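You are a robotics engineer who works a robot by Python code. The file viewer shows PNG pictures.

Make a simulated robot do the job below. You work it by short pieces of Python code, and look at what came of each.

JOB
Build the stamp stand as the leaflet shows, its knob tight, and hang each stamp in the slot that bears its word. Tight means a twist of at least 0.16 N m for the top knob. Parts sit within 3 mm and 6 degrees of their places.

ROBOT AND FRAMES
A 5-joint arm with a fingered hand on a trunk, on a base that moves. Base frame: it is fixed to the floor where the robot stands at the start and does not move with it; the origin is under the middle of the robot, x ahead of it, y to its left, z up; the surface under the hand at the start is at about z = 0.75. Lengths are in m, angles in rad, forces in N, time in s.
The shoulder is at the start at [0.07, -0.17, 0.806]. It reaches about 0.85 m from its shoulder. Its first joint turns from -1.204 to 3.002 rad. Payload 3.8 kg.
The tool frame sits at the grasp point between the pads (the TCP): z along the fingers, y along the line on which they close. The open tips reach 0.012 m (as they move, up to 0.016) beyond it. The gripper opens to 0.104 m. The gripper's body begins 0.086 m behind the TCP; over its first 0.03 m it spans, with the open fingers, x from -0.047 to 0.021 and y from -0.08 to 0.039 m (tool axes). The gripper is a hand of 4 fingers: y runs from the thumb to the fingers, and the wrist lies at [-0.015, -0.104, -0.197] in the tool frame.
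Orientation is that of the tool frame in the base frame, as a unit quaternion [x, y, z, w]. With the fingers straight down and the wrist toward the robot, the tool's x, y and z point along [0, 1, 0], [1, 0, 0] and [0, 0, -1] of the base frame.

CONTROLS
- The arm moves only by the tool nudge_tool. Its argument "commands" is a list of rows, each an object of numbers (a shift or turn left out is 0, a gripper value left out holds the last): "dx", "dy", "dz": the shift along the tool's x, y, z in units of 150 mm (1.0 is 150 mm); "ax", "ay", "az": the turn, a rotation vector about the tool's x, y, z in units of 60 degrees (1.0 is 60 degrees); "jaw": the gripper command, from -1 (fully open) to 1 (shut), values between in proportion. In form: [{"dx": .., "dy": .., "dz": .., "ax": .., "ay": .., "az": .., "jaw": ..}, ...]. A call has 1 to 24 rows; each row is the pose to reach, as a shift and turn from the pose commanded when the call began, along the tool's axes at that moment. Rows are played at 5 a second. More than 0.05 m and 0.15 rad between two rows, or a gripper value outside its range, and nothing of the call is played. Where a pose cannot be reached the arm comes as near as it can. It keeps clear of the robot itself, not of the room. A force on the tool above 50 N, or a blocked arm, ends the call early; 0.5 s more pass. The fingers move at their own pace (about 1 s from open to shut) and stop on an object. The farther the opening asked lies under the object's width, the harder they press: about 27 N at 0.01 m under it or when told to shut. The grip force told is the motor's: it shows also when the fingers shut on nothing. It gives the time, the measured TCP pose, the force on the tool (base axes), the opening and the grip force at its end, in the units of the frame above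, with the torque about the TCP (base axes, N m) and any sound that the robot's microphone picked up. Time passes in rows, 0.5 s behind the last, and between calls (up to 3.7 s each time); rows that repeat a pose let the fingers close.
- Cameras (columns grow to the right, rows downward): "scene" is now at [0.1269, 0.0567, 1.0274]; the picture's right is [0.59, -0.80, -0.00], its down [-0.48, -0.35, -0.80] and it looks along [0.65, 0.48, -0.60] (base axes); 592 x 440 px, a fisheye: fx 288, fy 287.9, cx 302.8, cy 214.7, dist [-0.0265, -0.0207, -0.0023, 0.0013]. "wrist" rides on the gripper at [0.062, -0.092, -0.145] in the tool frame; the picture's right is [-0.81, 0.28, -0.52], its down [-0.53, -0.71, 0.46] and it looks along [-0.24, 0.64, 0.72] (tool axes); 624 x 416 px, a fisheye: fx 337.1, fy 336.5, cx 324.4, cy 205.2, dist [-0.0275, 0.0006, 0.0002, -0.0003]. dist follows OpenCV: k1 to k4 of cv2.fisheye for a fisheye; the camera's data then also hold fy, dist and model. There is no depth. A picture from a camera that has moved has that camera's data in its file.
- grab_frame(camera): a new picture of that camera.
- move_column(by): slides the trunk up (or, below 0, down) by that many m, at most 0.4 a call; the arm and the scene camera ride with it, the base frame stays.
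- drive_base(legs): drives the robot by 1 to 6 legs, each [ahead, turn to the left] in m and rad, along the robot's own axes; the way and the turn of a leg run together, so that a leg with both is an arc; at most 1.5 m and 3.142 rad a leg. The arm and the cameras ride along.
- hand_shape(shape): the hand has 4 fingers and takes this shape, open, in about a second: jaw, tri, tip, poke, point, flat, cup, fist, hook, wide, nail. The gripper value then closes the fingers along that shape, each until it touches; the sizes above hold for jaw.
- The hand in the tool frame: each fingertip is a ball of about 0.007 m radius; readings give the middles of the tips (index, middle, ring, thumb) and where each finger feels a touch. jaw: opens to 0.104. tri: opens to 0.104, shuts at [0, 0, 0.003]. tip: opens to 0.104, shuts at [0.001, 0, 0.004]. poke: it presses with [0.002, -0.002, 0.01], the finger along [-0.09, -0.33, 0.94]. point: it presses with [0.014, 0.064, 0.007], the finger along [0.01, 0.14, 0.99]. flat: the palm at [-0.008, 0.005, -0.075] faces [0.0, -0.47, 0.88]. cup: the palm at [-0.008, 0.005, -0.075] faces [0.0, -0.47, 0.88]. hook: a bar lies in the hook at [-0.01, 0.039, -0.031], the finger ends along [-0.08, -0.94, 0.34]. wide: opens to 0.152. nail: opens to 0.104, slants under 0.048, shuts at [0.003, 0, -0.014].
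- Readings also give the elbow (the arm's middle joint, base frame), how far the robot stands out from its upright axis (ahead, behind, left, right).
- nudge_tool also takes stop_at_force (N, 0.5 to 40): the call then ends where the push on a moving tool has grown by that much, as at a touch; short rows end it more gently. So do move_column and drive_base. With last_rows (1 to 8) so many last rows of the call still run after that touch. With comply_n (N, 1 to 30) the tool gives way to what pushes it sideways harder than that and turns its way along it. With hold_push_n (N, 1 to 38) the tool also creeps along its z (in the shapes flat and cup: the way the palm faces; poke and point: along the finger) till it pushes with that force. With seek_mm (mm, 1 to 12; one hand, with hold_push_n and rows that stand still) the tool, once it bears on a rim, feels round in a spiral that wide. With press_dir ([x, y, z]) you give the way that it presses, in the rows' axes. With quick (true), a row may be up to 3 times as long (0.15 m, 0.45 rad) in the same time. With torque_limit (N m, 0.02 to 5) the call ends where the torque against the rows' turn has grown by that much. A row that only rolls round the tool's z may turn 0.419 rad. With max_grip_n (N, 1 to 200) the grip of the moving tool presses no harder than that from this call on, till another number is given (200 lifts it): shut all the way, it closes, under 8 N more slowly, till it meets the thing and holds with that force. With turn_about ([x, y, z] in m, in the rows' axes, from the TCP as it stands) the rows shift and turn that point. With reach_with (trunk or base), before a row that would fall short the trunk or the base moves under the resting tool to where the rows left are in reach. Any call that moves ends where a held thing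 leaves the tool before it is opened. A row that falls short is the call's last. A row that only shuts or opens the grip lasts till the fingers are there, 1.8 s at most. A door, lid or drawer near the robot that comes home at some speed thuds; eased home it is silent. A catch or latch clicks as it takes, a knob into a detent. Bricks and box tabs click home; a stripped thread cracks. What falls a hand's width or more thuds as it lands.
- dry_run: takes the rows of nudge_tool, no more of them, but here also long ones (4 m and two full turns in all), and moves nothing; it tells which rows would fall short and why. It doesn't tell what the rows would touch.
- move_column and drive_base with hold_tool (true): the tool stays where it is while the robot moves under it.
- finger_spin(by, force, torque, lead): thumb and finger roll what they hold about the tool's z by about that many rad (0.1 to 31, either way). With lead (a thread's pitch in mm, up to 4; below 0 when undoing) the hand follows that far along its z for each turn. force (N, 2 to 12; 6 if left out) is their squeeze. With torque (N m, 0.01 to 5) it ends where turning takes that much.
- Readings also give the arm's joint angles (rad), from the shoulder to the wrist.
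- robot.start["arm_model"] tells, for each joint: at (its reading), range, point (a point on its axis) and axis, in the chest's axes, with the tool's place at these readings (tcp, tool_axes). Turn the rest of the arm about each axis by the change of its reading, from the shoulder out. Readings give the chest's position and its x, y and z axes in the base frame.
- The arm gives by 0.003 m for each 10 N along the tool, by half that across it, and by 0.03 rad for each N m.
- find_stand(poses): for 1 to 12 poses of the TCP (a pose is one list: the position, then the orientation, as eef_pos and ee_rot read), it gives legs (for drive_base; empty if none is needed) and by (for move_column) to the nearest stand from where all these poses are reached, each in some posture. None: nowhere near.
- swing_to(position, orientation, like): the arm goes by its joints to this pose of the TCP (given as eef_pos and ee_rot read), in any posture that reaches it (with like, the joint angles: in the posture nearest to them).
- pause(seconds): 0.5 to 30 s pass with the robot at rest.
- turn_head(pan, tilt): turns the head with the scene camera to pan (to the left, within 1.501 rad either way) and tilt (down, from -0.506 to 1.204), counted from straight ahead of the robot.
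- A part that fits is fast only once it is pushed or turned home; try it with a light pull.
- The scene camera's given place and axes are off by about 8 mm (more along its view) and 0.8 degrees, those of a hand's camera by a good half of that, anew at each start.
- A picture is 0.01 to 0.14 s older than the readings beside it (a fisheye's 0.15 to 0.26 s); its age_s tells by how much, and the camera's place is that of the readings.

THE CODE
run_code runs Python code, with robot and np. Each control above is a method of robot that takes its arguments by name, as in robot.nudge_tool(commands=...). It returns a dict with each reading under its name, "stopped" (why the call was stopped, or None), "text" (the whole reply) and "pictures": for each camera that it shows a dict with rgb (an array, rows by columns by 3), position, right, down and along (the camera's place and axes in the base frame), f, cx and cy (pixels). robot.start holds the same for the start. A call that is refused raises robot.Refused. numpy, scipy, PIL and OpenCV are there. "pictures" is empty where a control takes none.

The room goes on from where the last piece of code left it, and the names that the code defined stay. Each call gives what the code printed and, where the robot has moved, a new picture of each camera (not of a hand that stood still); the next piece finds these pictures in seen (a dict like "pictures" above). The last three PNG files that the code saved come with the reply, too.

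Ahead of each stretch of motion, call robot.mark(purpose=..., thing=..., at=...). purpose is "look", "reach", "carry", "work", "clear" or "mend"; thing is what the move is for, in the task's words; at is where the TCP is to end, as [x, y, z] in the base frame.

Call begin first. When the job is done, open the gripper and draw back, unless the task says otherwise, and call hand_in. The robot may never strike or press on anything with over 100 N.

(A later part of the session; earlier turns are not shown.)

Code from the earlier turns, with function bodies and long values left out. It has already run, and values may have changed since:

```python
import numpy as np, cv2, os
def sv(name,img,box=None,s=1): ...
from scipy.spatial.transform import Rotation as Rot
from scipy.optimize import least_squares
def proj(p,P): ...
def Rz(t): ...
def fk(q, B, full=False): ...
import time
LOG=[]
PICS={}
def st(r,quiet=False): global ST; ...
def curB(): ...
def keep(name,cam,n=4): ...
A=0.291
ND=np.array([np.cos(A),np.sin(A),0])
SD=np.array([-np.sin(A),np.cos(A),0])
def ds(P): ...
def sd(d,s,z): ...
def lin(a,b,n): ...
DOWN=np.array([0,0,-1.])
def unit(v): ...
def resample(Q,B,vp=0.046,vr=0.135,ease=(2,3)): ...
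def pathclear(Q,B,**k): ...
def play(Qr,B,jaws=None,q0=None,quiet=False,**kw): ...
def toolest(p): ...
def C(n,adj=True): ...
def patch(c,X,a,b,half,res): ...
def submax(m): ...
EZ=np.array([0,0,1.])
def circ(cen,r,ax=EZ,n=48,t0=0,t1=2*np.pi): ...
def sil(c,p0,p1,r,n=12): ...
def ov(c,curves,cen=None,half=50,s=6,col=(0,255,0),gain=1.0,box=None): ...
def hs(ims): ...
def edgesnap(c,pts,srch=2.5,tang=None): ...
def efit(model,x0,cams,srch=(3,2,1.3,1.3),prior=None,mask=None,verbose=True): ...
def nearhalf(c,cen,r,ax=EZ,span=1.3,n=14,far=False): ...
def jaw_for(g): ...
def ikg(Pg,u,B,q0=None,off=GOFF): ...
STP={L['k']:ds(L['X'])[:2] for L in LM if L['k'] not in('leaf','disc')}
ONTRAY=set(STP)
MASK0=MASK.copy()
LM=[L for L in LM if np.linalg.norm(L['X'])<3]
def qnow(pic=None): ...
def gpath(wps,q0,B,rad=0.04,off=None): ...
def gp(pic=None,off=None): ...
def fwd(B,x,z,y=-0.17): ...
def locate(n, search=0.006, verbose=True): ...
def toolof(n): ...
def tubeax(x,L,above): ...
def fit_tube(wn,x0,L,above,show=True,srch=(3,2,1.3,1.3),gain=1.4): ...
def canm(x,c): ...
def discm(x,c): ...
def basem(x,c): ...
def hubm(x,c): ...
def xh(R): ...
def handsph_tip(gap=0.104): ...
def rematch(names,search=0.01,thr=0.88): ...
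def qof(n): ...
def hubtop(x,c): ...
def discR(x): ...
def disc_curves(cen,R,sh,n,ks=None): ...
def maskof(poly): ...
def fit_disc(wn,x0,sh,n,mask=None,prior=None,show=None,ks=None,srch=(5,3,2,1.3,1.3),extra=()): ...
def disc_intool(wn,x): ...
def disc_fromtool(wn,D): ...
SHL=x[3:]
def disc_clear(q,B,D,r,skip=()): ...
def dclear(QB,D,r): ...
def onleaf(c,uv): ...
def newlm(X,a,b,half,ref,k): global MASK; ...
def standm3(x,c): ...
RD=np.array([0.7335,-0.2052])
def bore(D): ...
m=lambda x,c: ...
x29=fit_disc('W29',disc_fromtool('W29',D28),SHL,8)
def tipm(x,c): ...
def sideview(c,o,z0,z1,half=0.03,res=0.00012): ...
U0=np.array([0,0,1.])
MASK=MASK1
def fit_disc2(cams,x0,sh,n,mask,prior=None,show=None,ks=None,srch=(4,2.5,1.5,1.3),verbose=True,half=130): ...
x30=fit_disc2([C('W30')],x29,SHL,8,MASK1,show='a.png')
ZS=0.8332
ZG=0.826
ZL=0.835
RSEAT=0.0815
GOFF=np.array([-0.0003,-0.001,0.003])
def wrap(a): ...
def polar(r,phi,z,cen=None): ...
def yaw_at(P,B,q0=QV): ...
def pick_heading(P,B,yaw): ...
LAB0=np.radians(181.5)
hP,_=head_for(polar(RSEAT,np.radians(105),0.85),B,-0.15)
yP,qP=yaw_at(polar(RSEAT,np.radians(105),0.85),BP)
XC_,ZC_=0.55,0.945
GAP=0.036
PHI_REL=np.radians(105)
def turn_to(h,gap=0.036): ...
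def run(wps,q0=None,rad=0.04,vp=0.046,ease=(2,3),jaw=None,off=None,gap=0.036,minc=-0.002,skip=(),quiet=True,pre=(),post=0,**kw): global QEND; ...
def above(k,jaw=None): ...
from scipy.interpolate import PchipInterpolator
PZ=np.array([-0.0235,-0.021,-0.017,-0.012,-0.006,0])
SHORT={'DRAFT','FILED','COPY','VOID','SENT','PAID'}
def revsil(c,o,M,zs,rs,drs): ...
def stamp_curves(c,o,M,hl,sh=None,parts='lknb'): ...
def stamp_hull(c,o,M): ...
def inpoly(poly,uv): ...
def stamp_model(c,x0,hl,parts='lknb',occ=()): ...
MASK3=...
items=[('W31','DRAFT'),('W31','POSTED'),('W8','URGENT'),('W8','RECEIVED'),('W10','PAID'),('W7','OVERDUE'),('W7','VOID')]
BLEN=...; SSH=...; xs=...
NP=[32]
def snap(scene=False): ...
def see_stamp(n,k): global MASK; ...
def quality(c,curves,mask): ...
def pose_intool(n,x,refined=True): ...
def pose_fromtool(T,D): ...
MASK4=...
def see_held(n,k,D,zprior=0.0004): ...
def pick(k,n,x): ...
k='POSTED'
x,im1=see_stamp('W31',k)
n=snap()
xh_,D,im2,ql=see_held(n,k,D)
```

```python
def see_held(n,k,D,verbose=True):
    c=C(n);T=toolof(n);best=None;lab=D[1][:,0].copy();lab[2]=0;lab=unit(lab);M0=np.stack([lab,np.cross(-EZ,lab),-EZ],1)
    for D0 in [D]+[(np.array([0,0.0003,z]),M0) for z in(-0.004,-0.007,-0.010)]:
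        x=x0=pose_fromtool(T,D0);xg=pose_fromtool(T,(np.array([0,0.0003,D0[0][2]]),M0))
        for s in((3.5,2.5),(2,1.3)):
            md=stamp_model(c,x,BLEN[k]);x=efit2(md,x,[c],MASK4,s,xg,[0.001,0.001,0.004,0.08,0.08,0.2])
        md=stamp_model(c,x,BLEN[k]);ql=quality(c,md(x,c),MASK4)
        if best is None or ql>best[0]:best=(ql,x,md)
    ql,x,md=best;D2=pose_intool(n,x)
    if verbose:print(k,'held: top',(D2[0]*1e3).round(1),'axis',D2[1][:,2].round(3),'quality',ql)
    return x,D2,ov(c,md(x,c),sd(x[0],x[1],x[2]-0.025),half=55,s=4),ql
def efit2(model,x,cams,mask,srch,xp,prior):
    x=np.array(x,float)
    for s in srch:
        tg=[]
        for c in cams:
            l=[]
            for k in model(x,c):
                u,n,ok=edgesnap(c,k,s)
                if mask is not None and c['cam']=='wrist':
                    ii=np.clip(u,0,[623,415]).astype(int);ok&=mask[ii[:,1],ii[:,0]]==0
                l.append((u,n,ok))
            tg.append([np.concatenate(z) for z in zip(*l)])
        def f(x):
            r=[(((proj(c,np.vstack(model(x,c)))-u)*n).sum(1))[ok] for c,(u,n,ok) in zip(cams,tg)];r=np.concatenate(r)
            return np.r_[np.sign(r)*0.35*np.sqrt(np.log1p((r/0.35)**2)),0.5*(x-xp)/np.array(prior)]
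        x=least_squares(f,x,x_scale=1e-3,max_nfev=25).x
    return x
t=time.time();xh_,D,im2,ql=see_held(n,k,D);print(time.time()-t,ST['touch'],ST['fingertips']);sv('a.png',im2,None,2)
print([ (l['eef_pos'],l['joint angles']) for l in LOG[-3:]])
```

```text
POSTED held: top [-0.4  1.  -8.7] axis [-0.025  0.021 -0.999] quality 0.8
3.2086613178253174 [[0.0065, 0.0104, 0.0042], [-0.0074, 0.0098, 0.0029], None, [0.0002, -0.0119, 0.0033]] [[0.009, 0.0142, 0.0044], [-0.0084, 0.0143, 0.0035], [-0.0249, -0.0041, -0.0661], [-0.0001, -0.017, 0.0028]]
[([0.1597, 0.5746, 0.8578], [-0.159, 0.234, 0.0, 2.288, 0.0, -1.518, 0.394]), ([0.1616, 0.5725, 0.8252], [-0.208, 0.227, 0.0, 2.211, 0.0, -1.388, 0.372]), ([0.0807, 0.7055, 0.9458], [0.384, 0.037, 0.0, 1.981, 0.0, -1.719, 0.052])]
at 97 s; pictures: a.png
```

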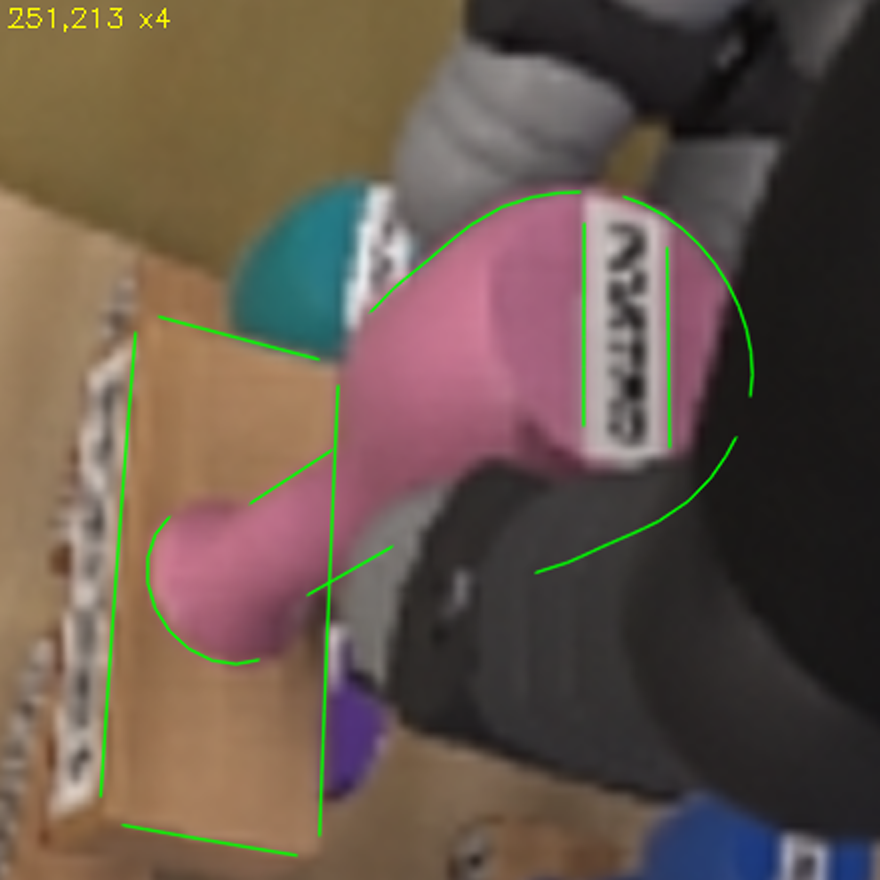

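```python
print('pregrasp est',ds(toolof('W31')[0]),ds(toolest(PICS['W31'])[0]),'q',qof('W31') if False else '')
NECK=0.031   # neck point that passes the plate, below the knob's top
def neck(D): return D[0]-NECK*D[1][:,2]
def slot_phi(xd,kk,n=8): return (xd[5]+2*np.pi*kk/n)%(2*np.pi)
XD=x30.copy();KL=dict(CHECKED=0,APPROVED=1,OVERDUE=2,ENTERED=3,ORIGINAL=4,POSTED=5,RECEIVED=6,URGENT=7)
def to_slot(k,D,phi,rout,zpl):
    B=curB();P=polar(rout,phi,zpl+0.001);u=unit(U0-D[1][:,2]);g=gp(off=neck(D))
    mid=polar(rout+0.025,phi,zpl+0.055);mid[:2]=0.7*mid[:2]+0.3*g[:2]
    return run([(mid,u),(P,u)],off=neck(D),rad=0.05,gap=0.022)
turn_to(hP,0.022);print(curB())
r=to_slot(k,D,slot_phi(XD,KL[k]),0.119,ZL)
n=snap(True);MASK=MASK4;locate(n)
xs_,D,im2,ql=see_held(n,k,D)
def stampmask(c,x,k,base):
    m=base.copy();o,M=sd(*x[:3]),discR(x[3:6])
    for h in stamp_hull(c,o,M):cv2.fillPoly(m,[h.astype(np.int32)],1)
    return cv2.dilate(m,np.ones((3,3),np.uint8))
c=C(n);XD=fit_disc2([c],XD,SHL,8,stampmask(c,xs_,k,MASK4),show='b.png',half=140);print(np.degrees(slot_phi(XD,KL[k])))
P,R=toolof(n);v=ds(P+R@neck(D))-XD[:3];print('neck r,phi,z',np.hypot(*v[:2]),np.degrees(np.arctan2(v[1],v[0])),v[2],'label',np.degrees(xs_[5]));sv('a.png',im2)
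```

```text
pregrasp est [0.3188 0.5022 0.8588] [0.3183 0.504  0.8584] q 
[0.0145 0.1332 0.1093 1.2662]
W33 6 marks [-2.6  1.   0.4 -0.4 -0.4  0.1]
POSTED held: top [  0.3   0.7 -10.3] axis [-0.014  0.025 -1.   ] quality 0.75
fit [ 0.7325 -0.2049  0.8374 -0.0004  0.0035 -1.2606] n 113 med 0.13
152.77148978992338
neck r,phi,z 0.12110456641890335 152.11958754117444 -0.00043157798714588136 label 96.36671757162227
at 102 s; pictures: scene, wrist, b.png, a.png
```

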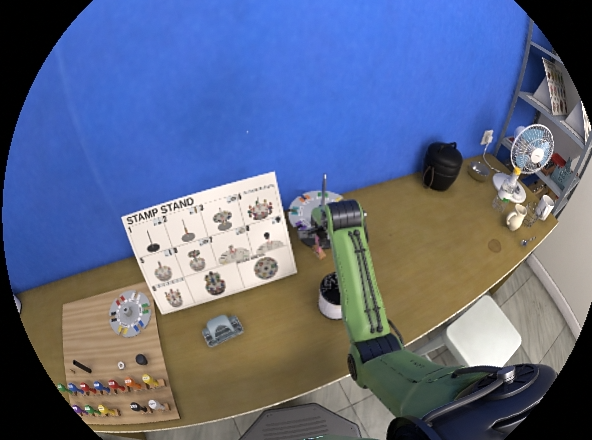

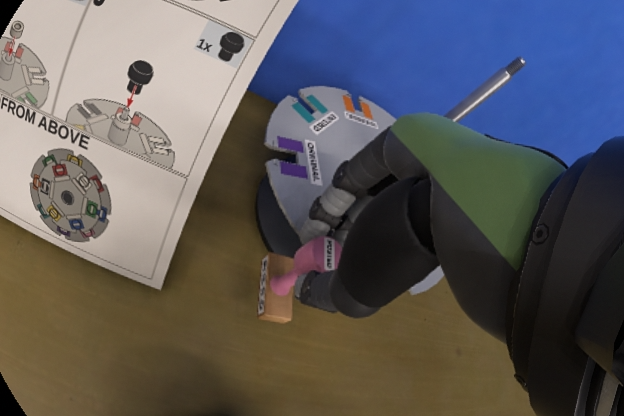

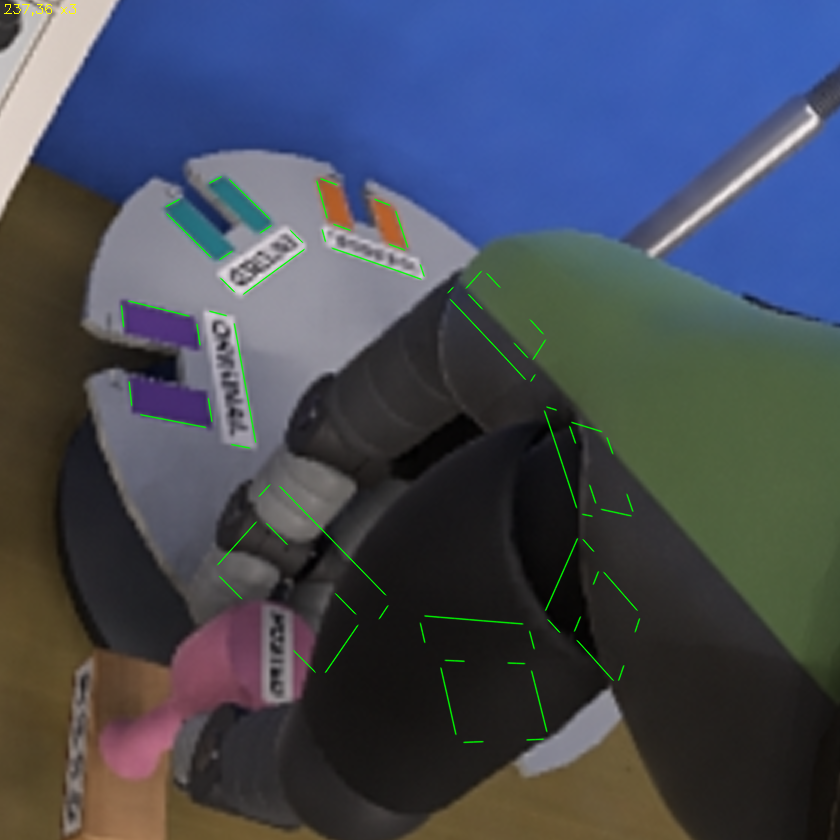

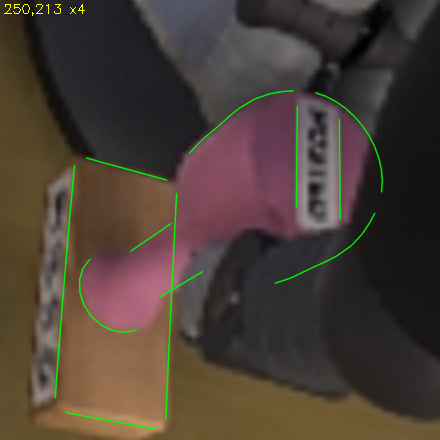

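```python
print('fk at grasp',fk(np.array([-0.208,0.227,2.211,-1.388,0.372]),[0.0146,0.1335,1.7542,1.2662])[0])
HUNG={}
def hung_x(k,xd,K,n,r=RSEAT):
    M=discR(xd[3:]);t=2*np.pi*K[k]/n;p=sd(*xd[:3])+M@np.array([r*np.cos(t),r*np.sin(t),0.0225]);return np.r_[ds(p),xd[3],xd[4],xd[5]+t]
def see_disc(n,xd,sh,nn,zpl,mask,K,hung,search=0.0):
    c=C(n);best=None
    for dy in (np.arange(-search,search+1e-9,0.02) if search else [0]):
        x=np.r_[RD,zpl,0,0,xd[5]+dy];m=mask.copy()
        for kk in hung:m=stampmask(c,hung_x(kk,x,K,nn),kk,m)
        ql=quality2(c,disc_curves(sd(*x[:3]),discR(x[3:]),sh,nn),m)
        if best is None or ql>best[0]:best=(ql,x,m)
    _,x,m=best;md=lambda x,c:disc_curves(sd(*x[:3]),discR(x[3:]),sh,nn)
    x=efit2(md,x,[c],m,(3,2,1.3,1.3),x,[0.0008,0.0008,0.0006,0.02,0.02,0.2]);ql=quality(c,md(x,c),m)
    print('disc',x,'deg',np.degrees(x[5]).round(1),'quality',ql);return x,ov(c,md(x,c),box=(150,20,470,340),s=2),ql
def quality2(c,curves,mask):
    e=[]
    for k in curves:
        u,n,ok=edgesnap(c,k,3.0);p=proj(c,k);ii=np.clip(p,0,[623,415]).astype(int);v=mask[ii[:,1],ii[:,0]]==0;e+=list(np.abs(((p-u)*n).sum(1))[ok&v])
    return np.exp(-np.array(e)**2/3).sum()
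def rel(n,D,xd):
    P,R=toolof(n);v=ds(P+R@neck(D))-xd[:3];return np.hypot(*v[:2]),np.arctan2(v[1],v[0])%(2*np.pi),v[2]
XD,im3,_=see_disc(n,XD,SHL,8,ZL,stampmask(c,xs_,k,MASK4),KL,[])
print(rel(n,D,XD),slot_phi(XD,KL[k]))
B=curB();q0=qof(n);phi=slot_phi(XD,KL[k]);u=fk(q0,B)[1].T@DOWN
Qr=np.array([ikg(polar(r_,phi,XD[2]+0.0005,XD),u,B,q0,neck(D)) for r_ in(0.116,0.111,0.106,0.101,0.096,0.091,0.086,0.083)])
r=play(Qr,B,q0=q0,stop_at_force=3)
n=snap(True);MASK=MASK4;locate(n);xs_,D,im2,ql=see_held(n,k,D);XD,im3,_=see_disc(n,XD,SHL,8,ZL,stampmask(C(n),xs_,k,MASK4),KL,[]);print(rel(n,D,XD),slot_phi(XD,KL[k]))
sv('a.png',hs([im2,im3]))
```

```text
fk at grasp [0.1625 0.572  0.8272]
disc [ 0.734  -0.2054  0.8358  0.0031 -0.0046 -1.2601] deg -72.2 quality 0.83
(np.float64(0.12267391528172253), np.float64(2.6570189102545516), np.float64(0.001145587618601951)) 2.6669059775907638
t 104.8 stop stopped in row 8: the force on the tool changed by as much as was asked; the commanded pose now lies on the row's line, as far along as the tool got p [0.6801, 0.0266, 0.8568] F [-2.2, 0.5, -0.6] T [0.05, 0.02, 0.01] gap 0.016 gf 8.9 q [ 0.531  0.04   1.377 -1.253  0.04 ] B [0.0142 0.1335 0.1105 1.2662]
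clock: 104.8
eef_pos: [0.6801, 0.0266, 0.8568]
ee_rot: [0.686, 0.728, 0.0, 0.006]
ft_force: [-2.2, 0.5, -0.6]
wrist_torque: [0.05, 0.02, 0.01]
finger_gap: 0.016
finger_force: 8.9
shape: tri
fingertips: [[0.0094, 0.0128, 0.004], [-0.0093, 0.0137, 0.0044], [-0.0249, -0.0041, -0.0661], [-0.0001, -0.017, 0.0028]]
touch: [[0.0059, 0.0104, 0.0034], [-0.0063, 0.0089, 0.0023], -, [0.0002, -0.0121, 0.0026]]
joint angles: [0.531, 0.04, 0.0, 1.377, 0.0, -1.253, 0.04]
elbow: [0.2981, -0.0192, 0.9865]
joints allow a turn about the tool's z of: [0.0, 0.0]
trunk travel left (down, up): [-0.718, 0.222]
robot x, y, heading: [0.0155, 0.1369, 0.111]
stands out: [0.704, 0.272, 0.309, 0.309]
chest position: [0.0142, 0.1335, 1.2662]
chest axes: [[0.9939, 0.1103, 0.0002], [-0.1103, 0.9939, 0.0001], [-0.0002, -0.0001, 1.0]]
head pan, tilt: [-0.199, 0.799]
stopped in row 8: the force on the tool changed by as much as was asked; the commanded pose now lies on the row's line, as far along as the tool got
W34 5 marks [-1.7 -0.3 -0.1 -0.  -0.5  0.4]
POSTED held: top [-0.4  0.4 -6.3] axis [-0.022 -0.009 -1.   ] quality 0.46
disc [ 0.7341 -0.2058  0.8358  0.0034 -0.0003 -1.2582] deg -72.1 quality 0.86
(np.float64(0.08267855615230653), np.float64(2.6645528022002054), np.float64(-0.0036413835827668883)) 2.668772886777936
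at 105 s; pictures: scene, wrist, a.png
```

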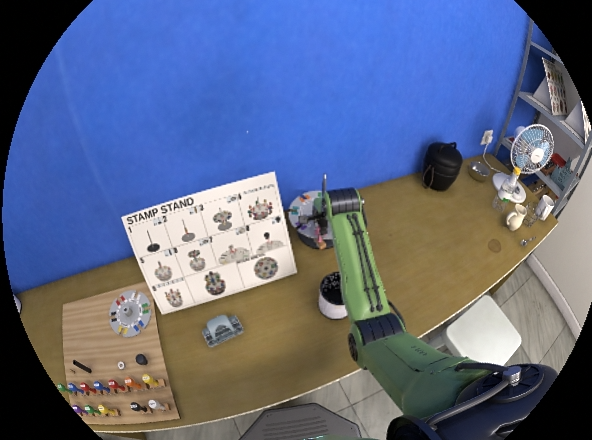

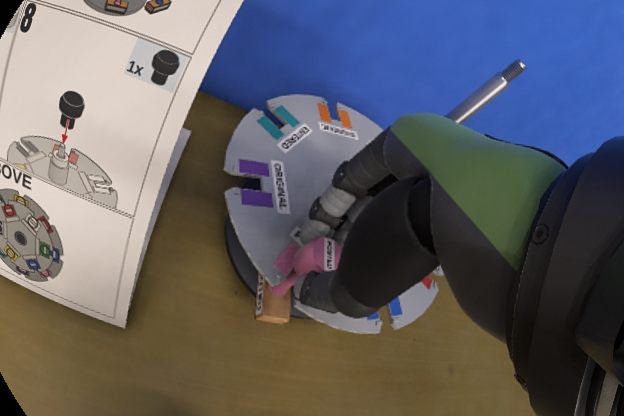

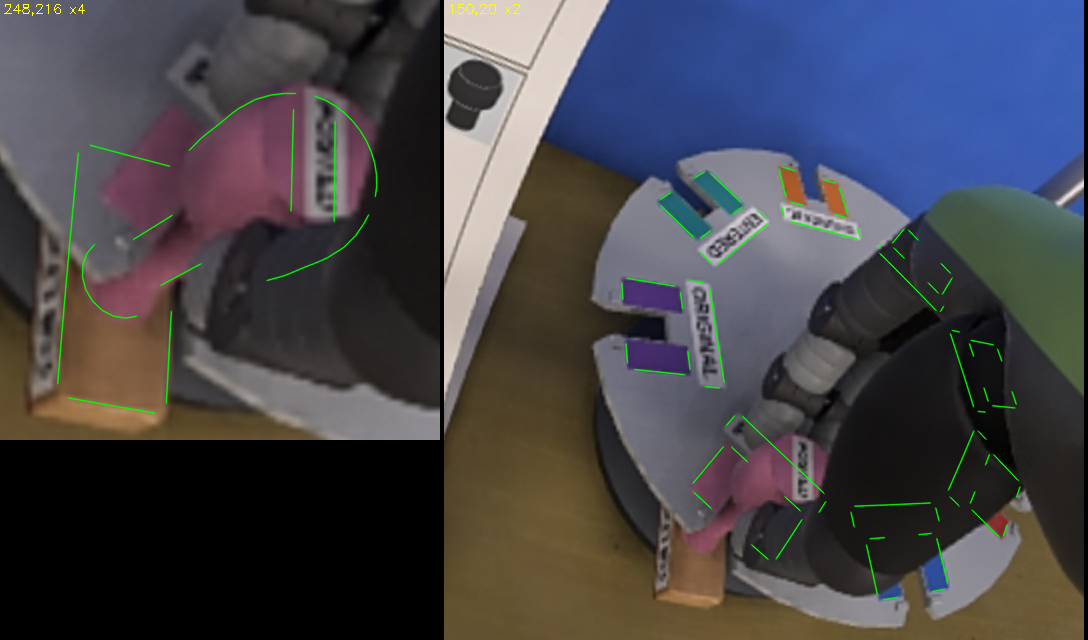

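```python
_,D,_,_=see_held('W33',k,D);_,D32,_,_=see_held('W32',k,D)
print(rel('W34',D,XD),rel('W34',D32,XD))
def slotview(c,xd,kk,n,r0=0.055,r1=0.11,res=0.0001):
    M=discR(xd[3:])@Rz(2*np.pi*kk/n);a,b=np.meshgrid(np.arange(-0.024,0.024,res),np.arange(r0,r1,res))
    uv=proj(c,np.c_[b.ravel(),a.ravel(),0*a.ravel()]@M.T+sd(*xd[:3])).reshape(a.shape+(2,)).astype(np.float32);im=cv2.remap(c['rgb'],uv[...,0],uv[...,1],cv2.INTER_CUBIC)
    for rr in np.arange(np.ceil(r0*200)/200,r1,0.005):
        y=int((rr-r0)/res);cv2.line(im,(0,y),(15,y),(0,255,0),1);cv2.line(im,(235,y),(245,y),(0,255,0),1);cv2.putText(im,'%.3f'%rr,(18,y+4),0,0.4,(255,255,0),1)
    return im
sv('a.png',hs([slotview(C('W29',False),x29,4,8),slotview(C('W29',False),x29,3,8),slotview(C('W34'),XD,5,8)]))
```

```text
POSTED held: top [  0.4   0.6 -10.5] axis [-0.013  0.025 -1.   ] quality 0.75
POSTED held: top [-0.4  1.  -8.8] axis [-0.024  0.02  -0.999] quality 0.8
(np.float64(0.0836089965033171), np.float64(2.6614197694975705), np.float64(0.0005971435992614404)) (np.float64(0.08299193379365312), np.float64(2.6653372341322807), np.float64(-0.0011465626910872606))
at 105 s; pictures: a.png
```

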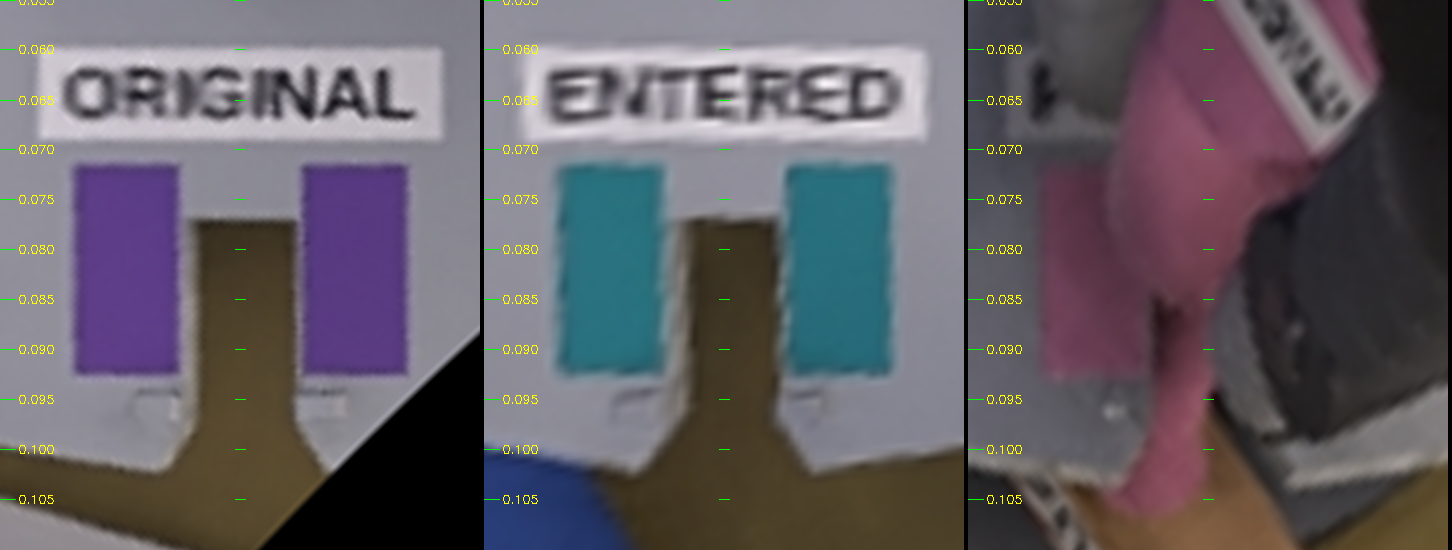

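```python
def lab_dir(q,B,D):
    v=fk(q,B)[1]@D[1][:,0];return (np.arctan2(v[1],v[0])-A)%(2*np.pi)
def release_phi(D,u,cen,B,q0,rs,z):
    ph=np.radians(100)
    for i in range(8):ph=lab_dir(ikg(polar(rs,ph,z,cen),u,B,q0,neck(D)),B,D)
    return ph
def arc_rows(cen,ph1,ph2,r_,z,u,B,q0,D,step=0.013):
    n=max(2,int(np.ceil(abs(ph2-ph1)*r_/step))+1);s=(1-np.cos(np.linspace(0,np.pi,n+1)[1:]))/2*0.5+np.linspace(0,1,n+1)[1:]*0.5
    return [ikg(polar(r_,ph1+(ph2-ph1)*f,z,cen),u,B,q0,neck(D)) for f in s]
B=curB();q0=qof('W34');u=fk(q0,B)[1].T@DOWN;r1,ph1,dz=rel('W34',D,XD);cen=XD[:2]+(r1-0.0812)*np.array([np.cos(ph1),np.sin(ph1)]);z=XD[2]+dz
ph2=release_phi(D,u,cen,B,q0,0.0815,z);print(np.degrees([ph1,ph2]))
Qr=np.array([ikg(polar(0.0825,ph1,z,cen),u,B,q0,neck(D))]+arc_rows(cen,ph1,ph2,0.0825,z,u,B,q0,D)+[ikg(polar(0.0813,ph2,z-dd,cen),u,B,q0,neck(D)) for dd in(0.002,0.0045,0.0045)]);print(len(Qr),pathclear(Qr,B,gap=0.018))
r=play(Qr,B,q0=q0);print(r.get('mean force'),r['touch'])
n=snap(True);MASK=MASK4;locate(n);XD[5]+=ph2-ph1;xs_=pose_fromtool(toolof(n),D)
XD,im3,_=see_disc(n,XD,SHL,8,ZL,stampmask(C(n),xs_,k,MASK4),KL,[],search=0.1);print(rel(n,D,XD),slot_phi(XD,KL[k]),np.degrees(xs_[5]))
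sv('a.png',im3,None,1.5)
```

```text
[152.4881 101.8118]
11 {'leaf': 0.023, 'rod': 0.025, 'discL': 0.006}
t 107.1 stop None p [0.7238, 0.0838, 0.8528] F [-1.4, 2.4, 0.7] T [0.03, 0.0, -0.06] gap 0.016 gf 9.3 q [ 0.693 -0.042  1.068 -1.101 -0.075] B [0.0144 0.1337 0.1107 1.2662]
None [[0.0068, 0.0103, 0.004], [-0.0067, 0.0085, 0.0039], None, [-0.0005, -0.0115, 0.0031]]
W35 6 marks [-0.  -1.  -1.6  0.2 -0.3 -0.4]
disc [ 0.7334 -0.2062  0.836  -0.0187 -0.0032 -2.1667] deg -124.1 quality 0.69
(np.float64(0.08253472837558821), np.float64(1.7700263635131328), np.float64(-0.0017443293468010213)) 1.7602545350400005 101.9286328954341
at 107 s; pictures: scene, wrist, a.png
```

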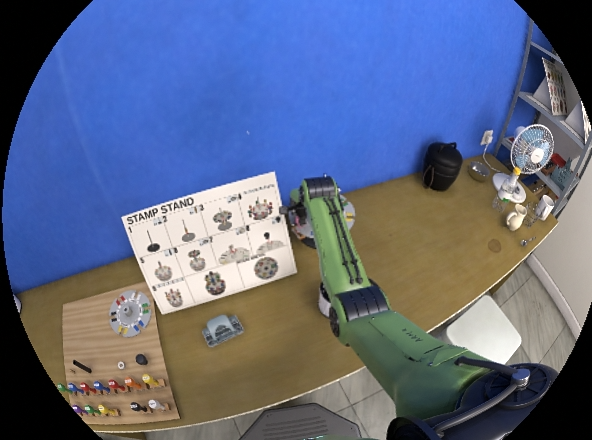

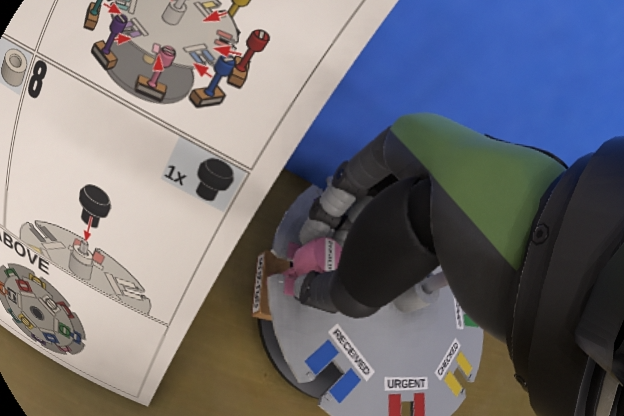

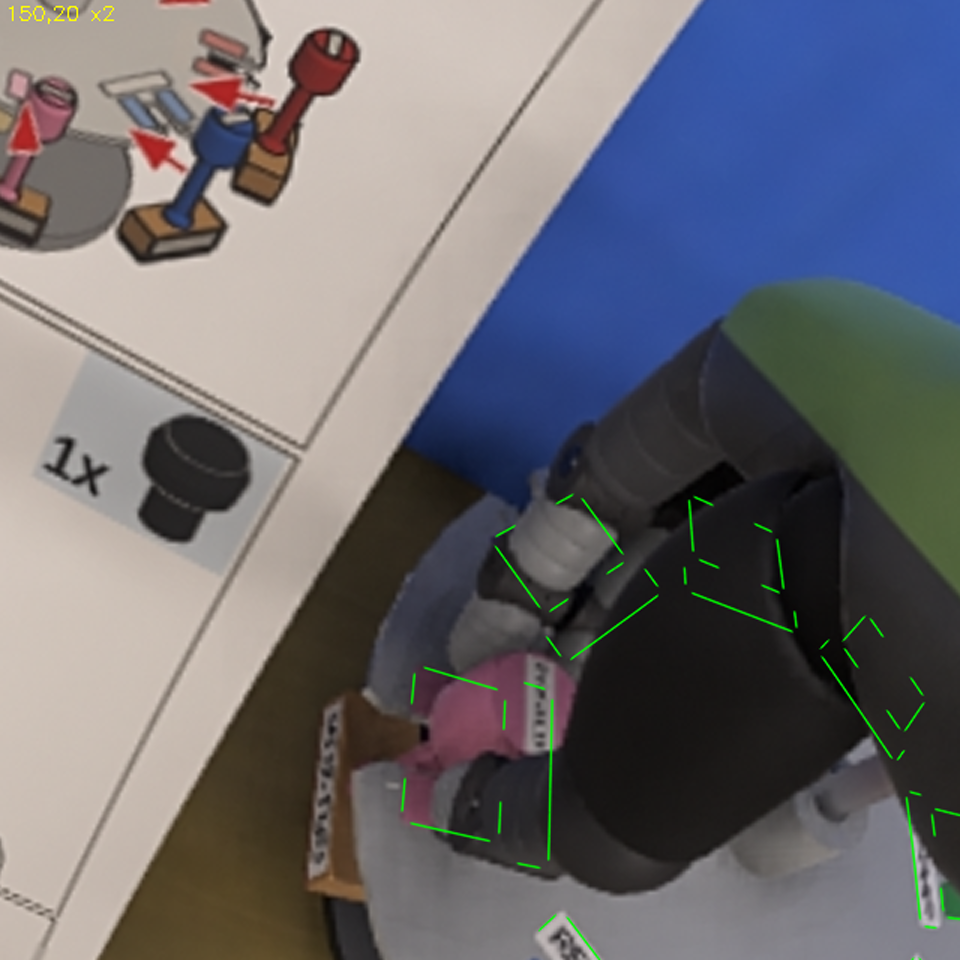

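```python
def release(k,zc=None):
    B=curB();q0=qnow();P,R=fk(q0,B);g=P+R@GOFF;zc=ZC_ if zc is None else zc
    robot.mark(purpose='clear',thing='stamp '+k,at=[float(v) for v in fwd(B,XC_,zc)])
    return run([(g+0.045*EZ,U0),(fwd(B,XC_,zc),U0)],q0=q0,rad=0.025,pre=[jaw_for(GAP)],skip=('discL','discU'))
def check_hung(n,xd,sh,nn,zpl,K,hung,which,search=0.06):
    global MASK
    MASK=MASK3;locate(n,verbose=False);c=C(n);xd,im,ql=see_disc(n,xd,sh,nn,zpl,MASK3,K,hung,search=search);ims=[]
    for k in which:
        x0=hung_x(k,xd,K,nn);x=x0
        for s in((3.5,2.5),(2,1.3)):
            md=stamp_model(c,x,BLEN[k],parts='lk');x=efit2(md,x,[c],MASK3,s,x0,[0.003,0.003,0.0003,0.02,0.02,0.2])
        M=discR(xd[3:])@Rz(2*np.pi*K[k]/nn);v=M.T@(sd(*x[:3])-sd(*xd[:3]))
        print(k,'in slot: r,t,z',(v*1e3).round(1),'yaw',np.degrees(wrap(x[5]-x0[5])).round(1),'q',quality(c,md(x,c),MASK3));ims.append(ov(c,stamp_model(c,x,BLEN[k])(x,c),sd(x[0],x[1],x[2]-0.025),half=40,s=5))
    return xd,ims
r=release(k);HUNG[k]=1
n=snap(True);XD,ims=check_hung(n,XD,SHL,8,ZL,KL,['POSTED'],['POSTED']);sv('a.png',hs(ims),None,1.5);print(np.degrees(slot_phi(XD,6)))
```

```text
disc [ 0.7341 -0.2062  0.8352  0.0007  0.0051 -2.1602] deg -123.8 quality 0.8
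POSTED in slot: r,t,z [80.   2.8 22.5] yaw -0.9 q 0.52
146.23170742284424
at 110 s; pictures: scene, wrist, a.png
```

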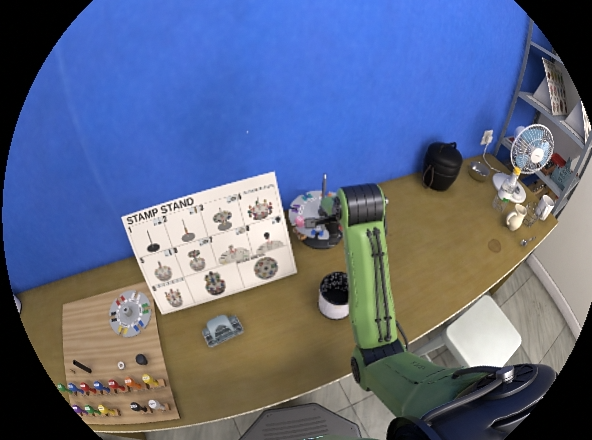

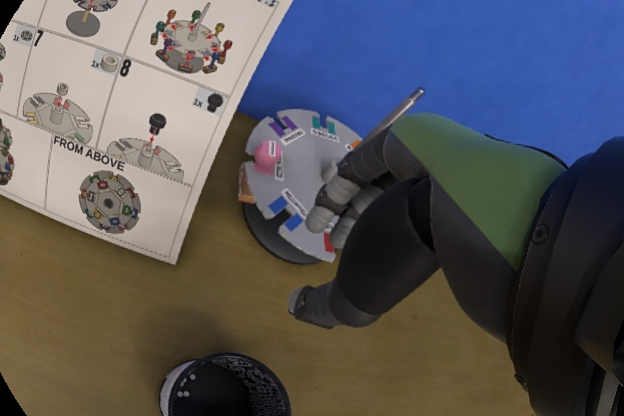

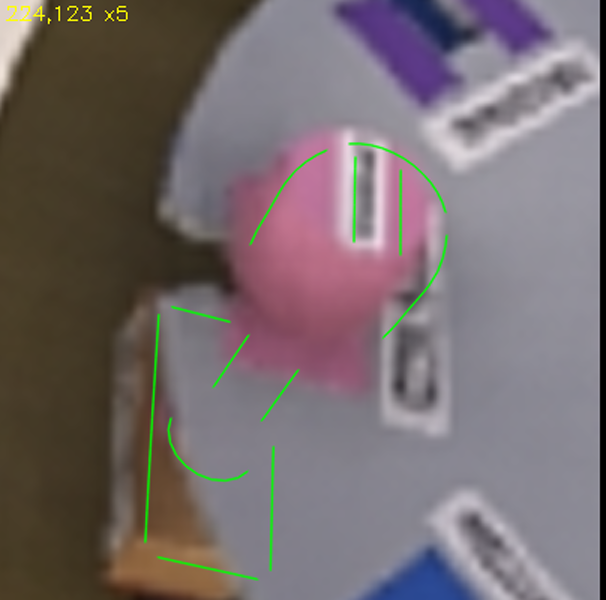

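```python
def label_blob(c,x,half=0.016,res=0.0002):
    # centre and direction of the white label on the knob's top, on the plane through x
    M=discR(x[3:6]);o=sd(*x[:3]);I=patch(c,o,M[:,0],M[:,1],half,res);g=np.arange(-half,half+1e-9,res);U,V=np.meshgrid(g,g)
    mn=I.min(2);mx=I.max(2);grey=1-(mx-mn)/(mx+20);F=cv2.GaussianBlur((mn/ (np.percentile(mn[np.hypot(U,V)<0.009],92)+1)).clip(0,1).astype(np.float32),(0,0),1.0)
    F=cv2.morphologyEx(F,cv2.MORPH_CLOSE,cv2.getStructuringElement(cv2.MORPH_ELLIPSE,(19,19)));best=None;g2=np.arange(-0.0104,0.0105,res);u,v=np.meshgrid(g2,g2)
    for a in np.radians(np.arange(-16,16.1,1)):
        p=u*np.cos(a)+v*np.sin(a);q=-u*np.sin(a)+v*np.cos(a)
        T=(np.clip((0.0033-np.abs(p))/0.0008+.5,0,1)*np.clip((0.0093-np.abs(q))/0.0008+.5,0,1)).astype(np.float32);m=(np.hypot(u,v)<0.0104).astype(np.float32)
        R_=np.nan_to_num(cv2.matchTemplate(F,T,cv2.TM_CCOEFF_NORMED,mask=m));s=submax(R_)
        if s and(best is None or s[2]>best[0]):best=(s[2],s[0]*res,s[1]*res,a)
    if best is None:return x,0
    y=x.copy();y[:3]=ds(o+best[1]*M[:,0]+best[2]*M[:,1]);y[5]+=best[3];return y,best[0]
HTOP=0.0225
def check_hung(n,xd,sh,nn,zpl,K,hung,which,search=0.06,mask=None):
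    global MASK
    MASK=MASK3 if mask is None else mask;locate(n,verbose=False);c=C(n);xd,im,ql=see_disc(n,xd,sh,nn,zpl,MASK,K,hung,search=search);ims=[]
    for k in which:
        x0=hung_x(k,xd,K,nn,(sh[0]+sh[1])/2);x,sc=label_blob(c,x0)
        M=discR(xd[3:])@Rz(2*np.pi*K[k]/nn);v=M.T@(sd(*x[:3])-sd(*xd[:3]))
        print(k,'in slot: r,t,z',(v*1e3).round(1),'yaw',np.degrees(wrap(x[5]-x0[5])).round(1),'ncc',round(float(sc),2));ims.append(ov(c,stamp_model(c,x,BLEN[k])(x,c),sd(x[0],x[1],x[2]-0.025),half=40,s=5))
    return xd,ims
XD,ims=check_hung(n,XD,SHL,8,ZL,KL,['POSTED'],['POSTED']);sv('a.png',hs(ims),None,1.5)
```

```text
disc [ 0.7341 -0.2062  0.8352  0.0012  0.0054 -2.1602] deg -123.8 quality 0.79
POSTED in slot: r,t,z [82.3  1.  22.5] yaw -1.0 ncc 0.94
at 110 s; pictures: a.png
```

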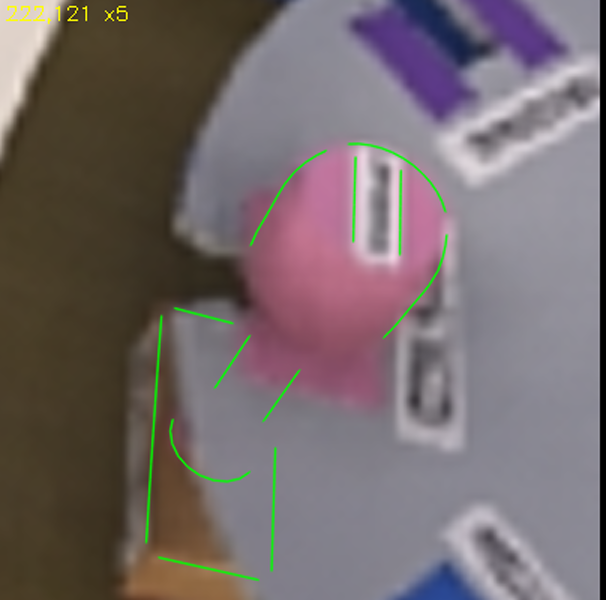

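```python
ZG=0.8268
def fetch(k,yaw,zc=None,target=None):
    global MASK
    zc=ZC_ if zc is None else zc
    robot.mark(purpose='reach',thing='stamp '+k,at=[float(v) for v in sd(*STP[k],ZG)])
    h,y,q,dh=pick_heading(sd(*STP[k],ZG),curB(),yaw);turn_to(h)
    r=above(k);assert not r['stopped']
    n=snap();x,im1=see_stamp(n,k);IMS[:]=[im1];c=C(n);ql=quality(c,stamp_model(c,x,BLEN[k])(x,c),MASK3)
    assert ql>0.6 and np.abs(x[:2]-STP[k]).max()<0.005,'stamp not where expected'
    return grab_stamp(k,n,x,zc,target)
def grab_stamp(k,n,x,zc,target=None):
    B=curB();q0=qof(n);G=sd(x[0],x[1],ZG);ONTRAY.discard(k)
    for L in LM:
        if L['k']==k:L['gone']=True
    Q=gpath([(G+0.014*EZ,U0),(G,U0)],q0,B,rad=0.005);Q1=resample(Q,B,vp=0.012,ease=(1,2))
    r=play(Q1,B,q0=q0,quiet=True);assert not r['stopped']
    n=snap();x2,im=see_stamp(n,k);IMS.append(im);D=pose_intool(n,x2);print('top in tool',(D[0]*1e3).round(1),'F',r['ft_force'])
    assert np.abs(D[0][:2]).max()<0.005
    q0=qof(n);G=sd(x2[0],x2[1],ZG);err=np.linalg.norm(G-(fk(q0,B)[0]+fk(q0,B)[1]@GOFF))
    qg=ikg(G,U0,B,q0) if err>0.002 else q0
    P,R=fk(qg,B);D=(R.T@(sd(*x2[:3])-P),R.T@discR(x2[3:6]));G=P+R@GOFF
    robot.mark(purpose='carry',thing='stamp '+k,at=[float(v) for v in (polar(RSEAT,PHI_REL,0.855) if target is None else target)])
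    Q=gpath([(G+0.085*EZ,U0),(fwd(B,XC_,zc),U0)],qg,B,rad=0.04);Q2=resample(Q,B,ease=(3,3));pre=[qg]*(3 if err>0.002 else 2)
    r=play(np.vstack(pre+[Q2]),B,[None]*(len(pre)-2)+[1.0]*(len(Q2)+2),q0=q0,max_grip_n=9,quiet=True);print('lift',r['finger_gap'],r['finger_force'],r['ft_force'],r['stopped'])
    assert not r['stopped'] and 0.011<r['finger_gap']<0.026
    n=snap();xh_,D,im2,ql=see_held(n,k,D);IMS.append(im2);assert ql>0.6
    return D
def bring(k,D,xd,K,nn,sh,zpl,hung,rout,h):
    global MASK
    turn_to(h,0.02);r=to_slot(k,D,slot_phi(xd,K[k],nn),rout,zpl);assert not r['stopped']
    n=snap();MASK=MASK4;locate(n,verbose=False);xs_,D2,im2,ql=see_held(n,k,D);IMS.append(im2)
    if ql>0.6:D=D2
    x2,im3,qd=see_disc(n,xd,sh,nn,zpl,stampmask(C(n),xs_,k,MASK4),K,hung,search=0.06);IMS.append(im3)
    r_,ph,dz=rel(n,D,x2);print('neck r %.4f phi %.1f dz %.4f slot %.1f'%(r_,np.degrees(ph),dz,np.degrees(slot_phi(x2,K[k],nn))))
    assert qd>0.55 and abs(wrap(x2[5]-xd[5]))<0.06
    return n,D,x2
def hang(k,n,D,xd,K,nn,sh,ph2=None):
    B=curB();q0=qof(n);u=fk(q0,B)[1].T@DOWN;ph1=slot_phi(xd,K[k],nn);rs=(sh[0]+sh[1])/2;z=xd[2]+0.0005;cen=xd[:2]
    if ph2 is None:ph2=release_phi(D,u,cen,B,q0,rs,z)
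    depth=GOFF[2]-D[0][2];low=min(0.0068,0.0005+NECK-depth-0.0125)
    r0=rel(n,D,xd)[0];rr=[r for r in rs+np.array([0.031,0.024,0.017,0.010,0.005,0.0027]) if r<r0-0.002]
    Qr=[ikg(polar(r_,ph1,z,cen),u,B,q0,neck(D)) for r_ in rr]
    if abs(ph2-ph1)>0.03:Qr+=arc_rows(cen,ph1,ph2,rs+0.0025,z,u,B,q0,D)
    Qr=np.array(Qr+[ikg(polar(rs+dr,ph2,z-dd,cen),u,B,q0,neck(D)) for dr,dd in((0.0005,low/2),(-0.0002,low))]);cl=pathclear(Qr,B,gap=0.018,skip=('discL','discU'));assert min(list(cl.values())+[1])>0.004,cl
    r=play(Qr,B,q0=q0,quiet=True);print('hang %.0f -> %.0f'%tuple(np.degrees([ph1,ph2])),'low',round(low,4),r['ft_force'],r['finger_gap'],r['stopped'])
    assert not r['stopped'] and np.linalg.norm(r['ft_force'])<7
    xd=xd.copy();xd[5]+=ph2-ph1;return xd
IMS=[]
def show(): sv('a.png',hs([cv2.resize(i,None,fx=330/i.shape[0],fy=330/i.shape[0],interpolation=cv2.INTER_AREA) for i in IMS[:5]]))
k='RECEIVED';hP=0.135
try:
    D=fetch(k,LAB0-PHI_REL+yP)
    n,D,XD=bring(k,D,XD,KL,8,SHL,ZL,list(HUNG),0.119,hP)
finally:show()
```

```text
RECEIVED on tray [0.3855 0.5582 3.1499] moved [ 0.1 -0.3] quality 0.86
RECEIVED on tray [0.3855 0.5581 3.1704] moved [ 0.1 -0.3] quality 0.84
top in tool [-0.1  1.4 -1. ] F [-0.6, -0.6, -0.3]
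lift 0.0146 9.0 [-0.4, -0.5, -0.3] None
RECEIVED held: top [ -0.4  -1.5 -13.3] axis [-0.025  0.022 -0.999] quality 0.68
RECEIVED held: top [ -1.2   0.5 -11.1] axis [-0.006  0.019 -1.   ] quality 0.69
disc [ 0.7339 -0.2062  0.8357  0.0032  0.0002 -2.16  ] deg -123.8 quality 0.79
neck r 0.1174 phi 146.0 dz -0.0021 slot 146.2
at 125 s; pictures: scene, wrist, a.png
```

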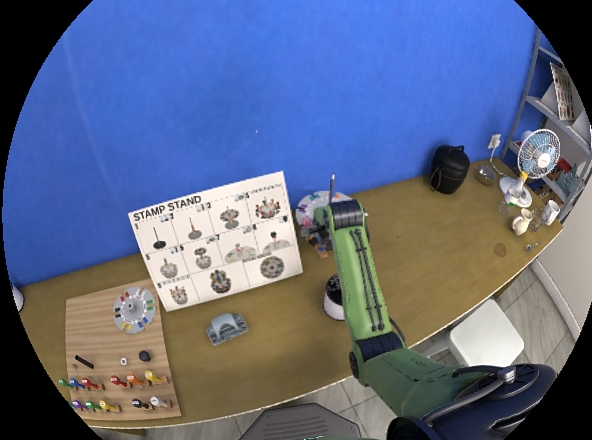

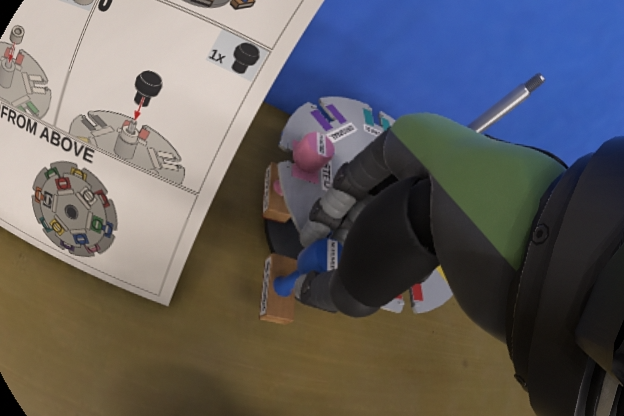

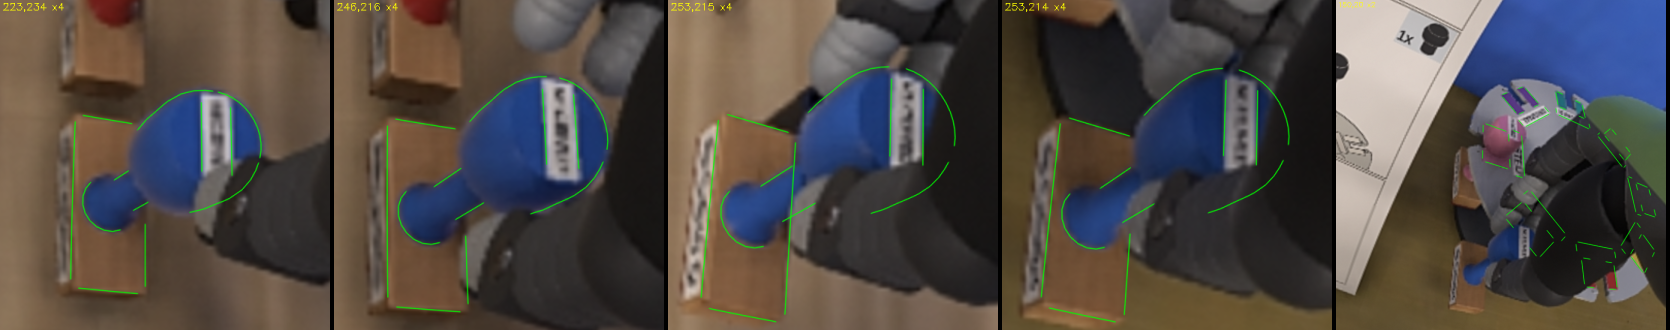

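```python
XD=hang(k,n,D,XD,KL,8,SHL)
r=release(k);HUNG[k]=1
n=snap(True);XD,ims=check_hung(n,XD,SHL,8,ZL,KL,list(HUNG),list(HUNG)[-2:],search=0.1);sv('a.png',hs(ims));print(np.degrees(slot_phi(XD,7)))
```

```text
hang 146 -> 100 low 0.0049 [-0.3, 1.4, 0.7] 0.0149 None
disc [ 0.7336 -0.2059  0.8352 -0.0162  0.0009 -2.9772] deg -170.6 quality 0.75
POSTED in slot: r,t,z [80.9  2.6 22.5] yaw 0.0 ncc 0.89
RECEIVED in slot: r,t,z [83.   0.9 22.5] yaw 0.0 ncc 0.94
144.4162774120509
at 131 s; pictures: scene, wrist, a.png
```

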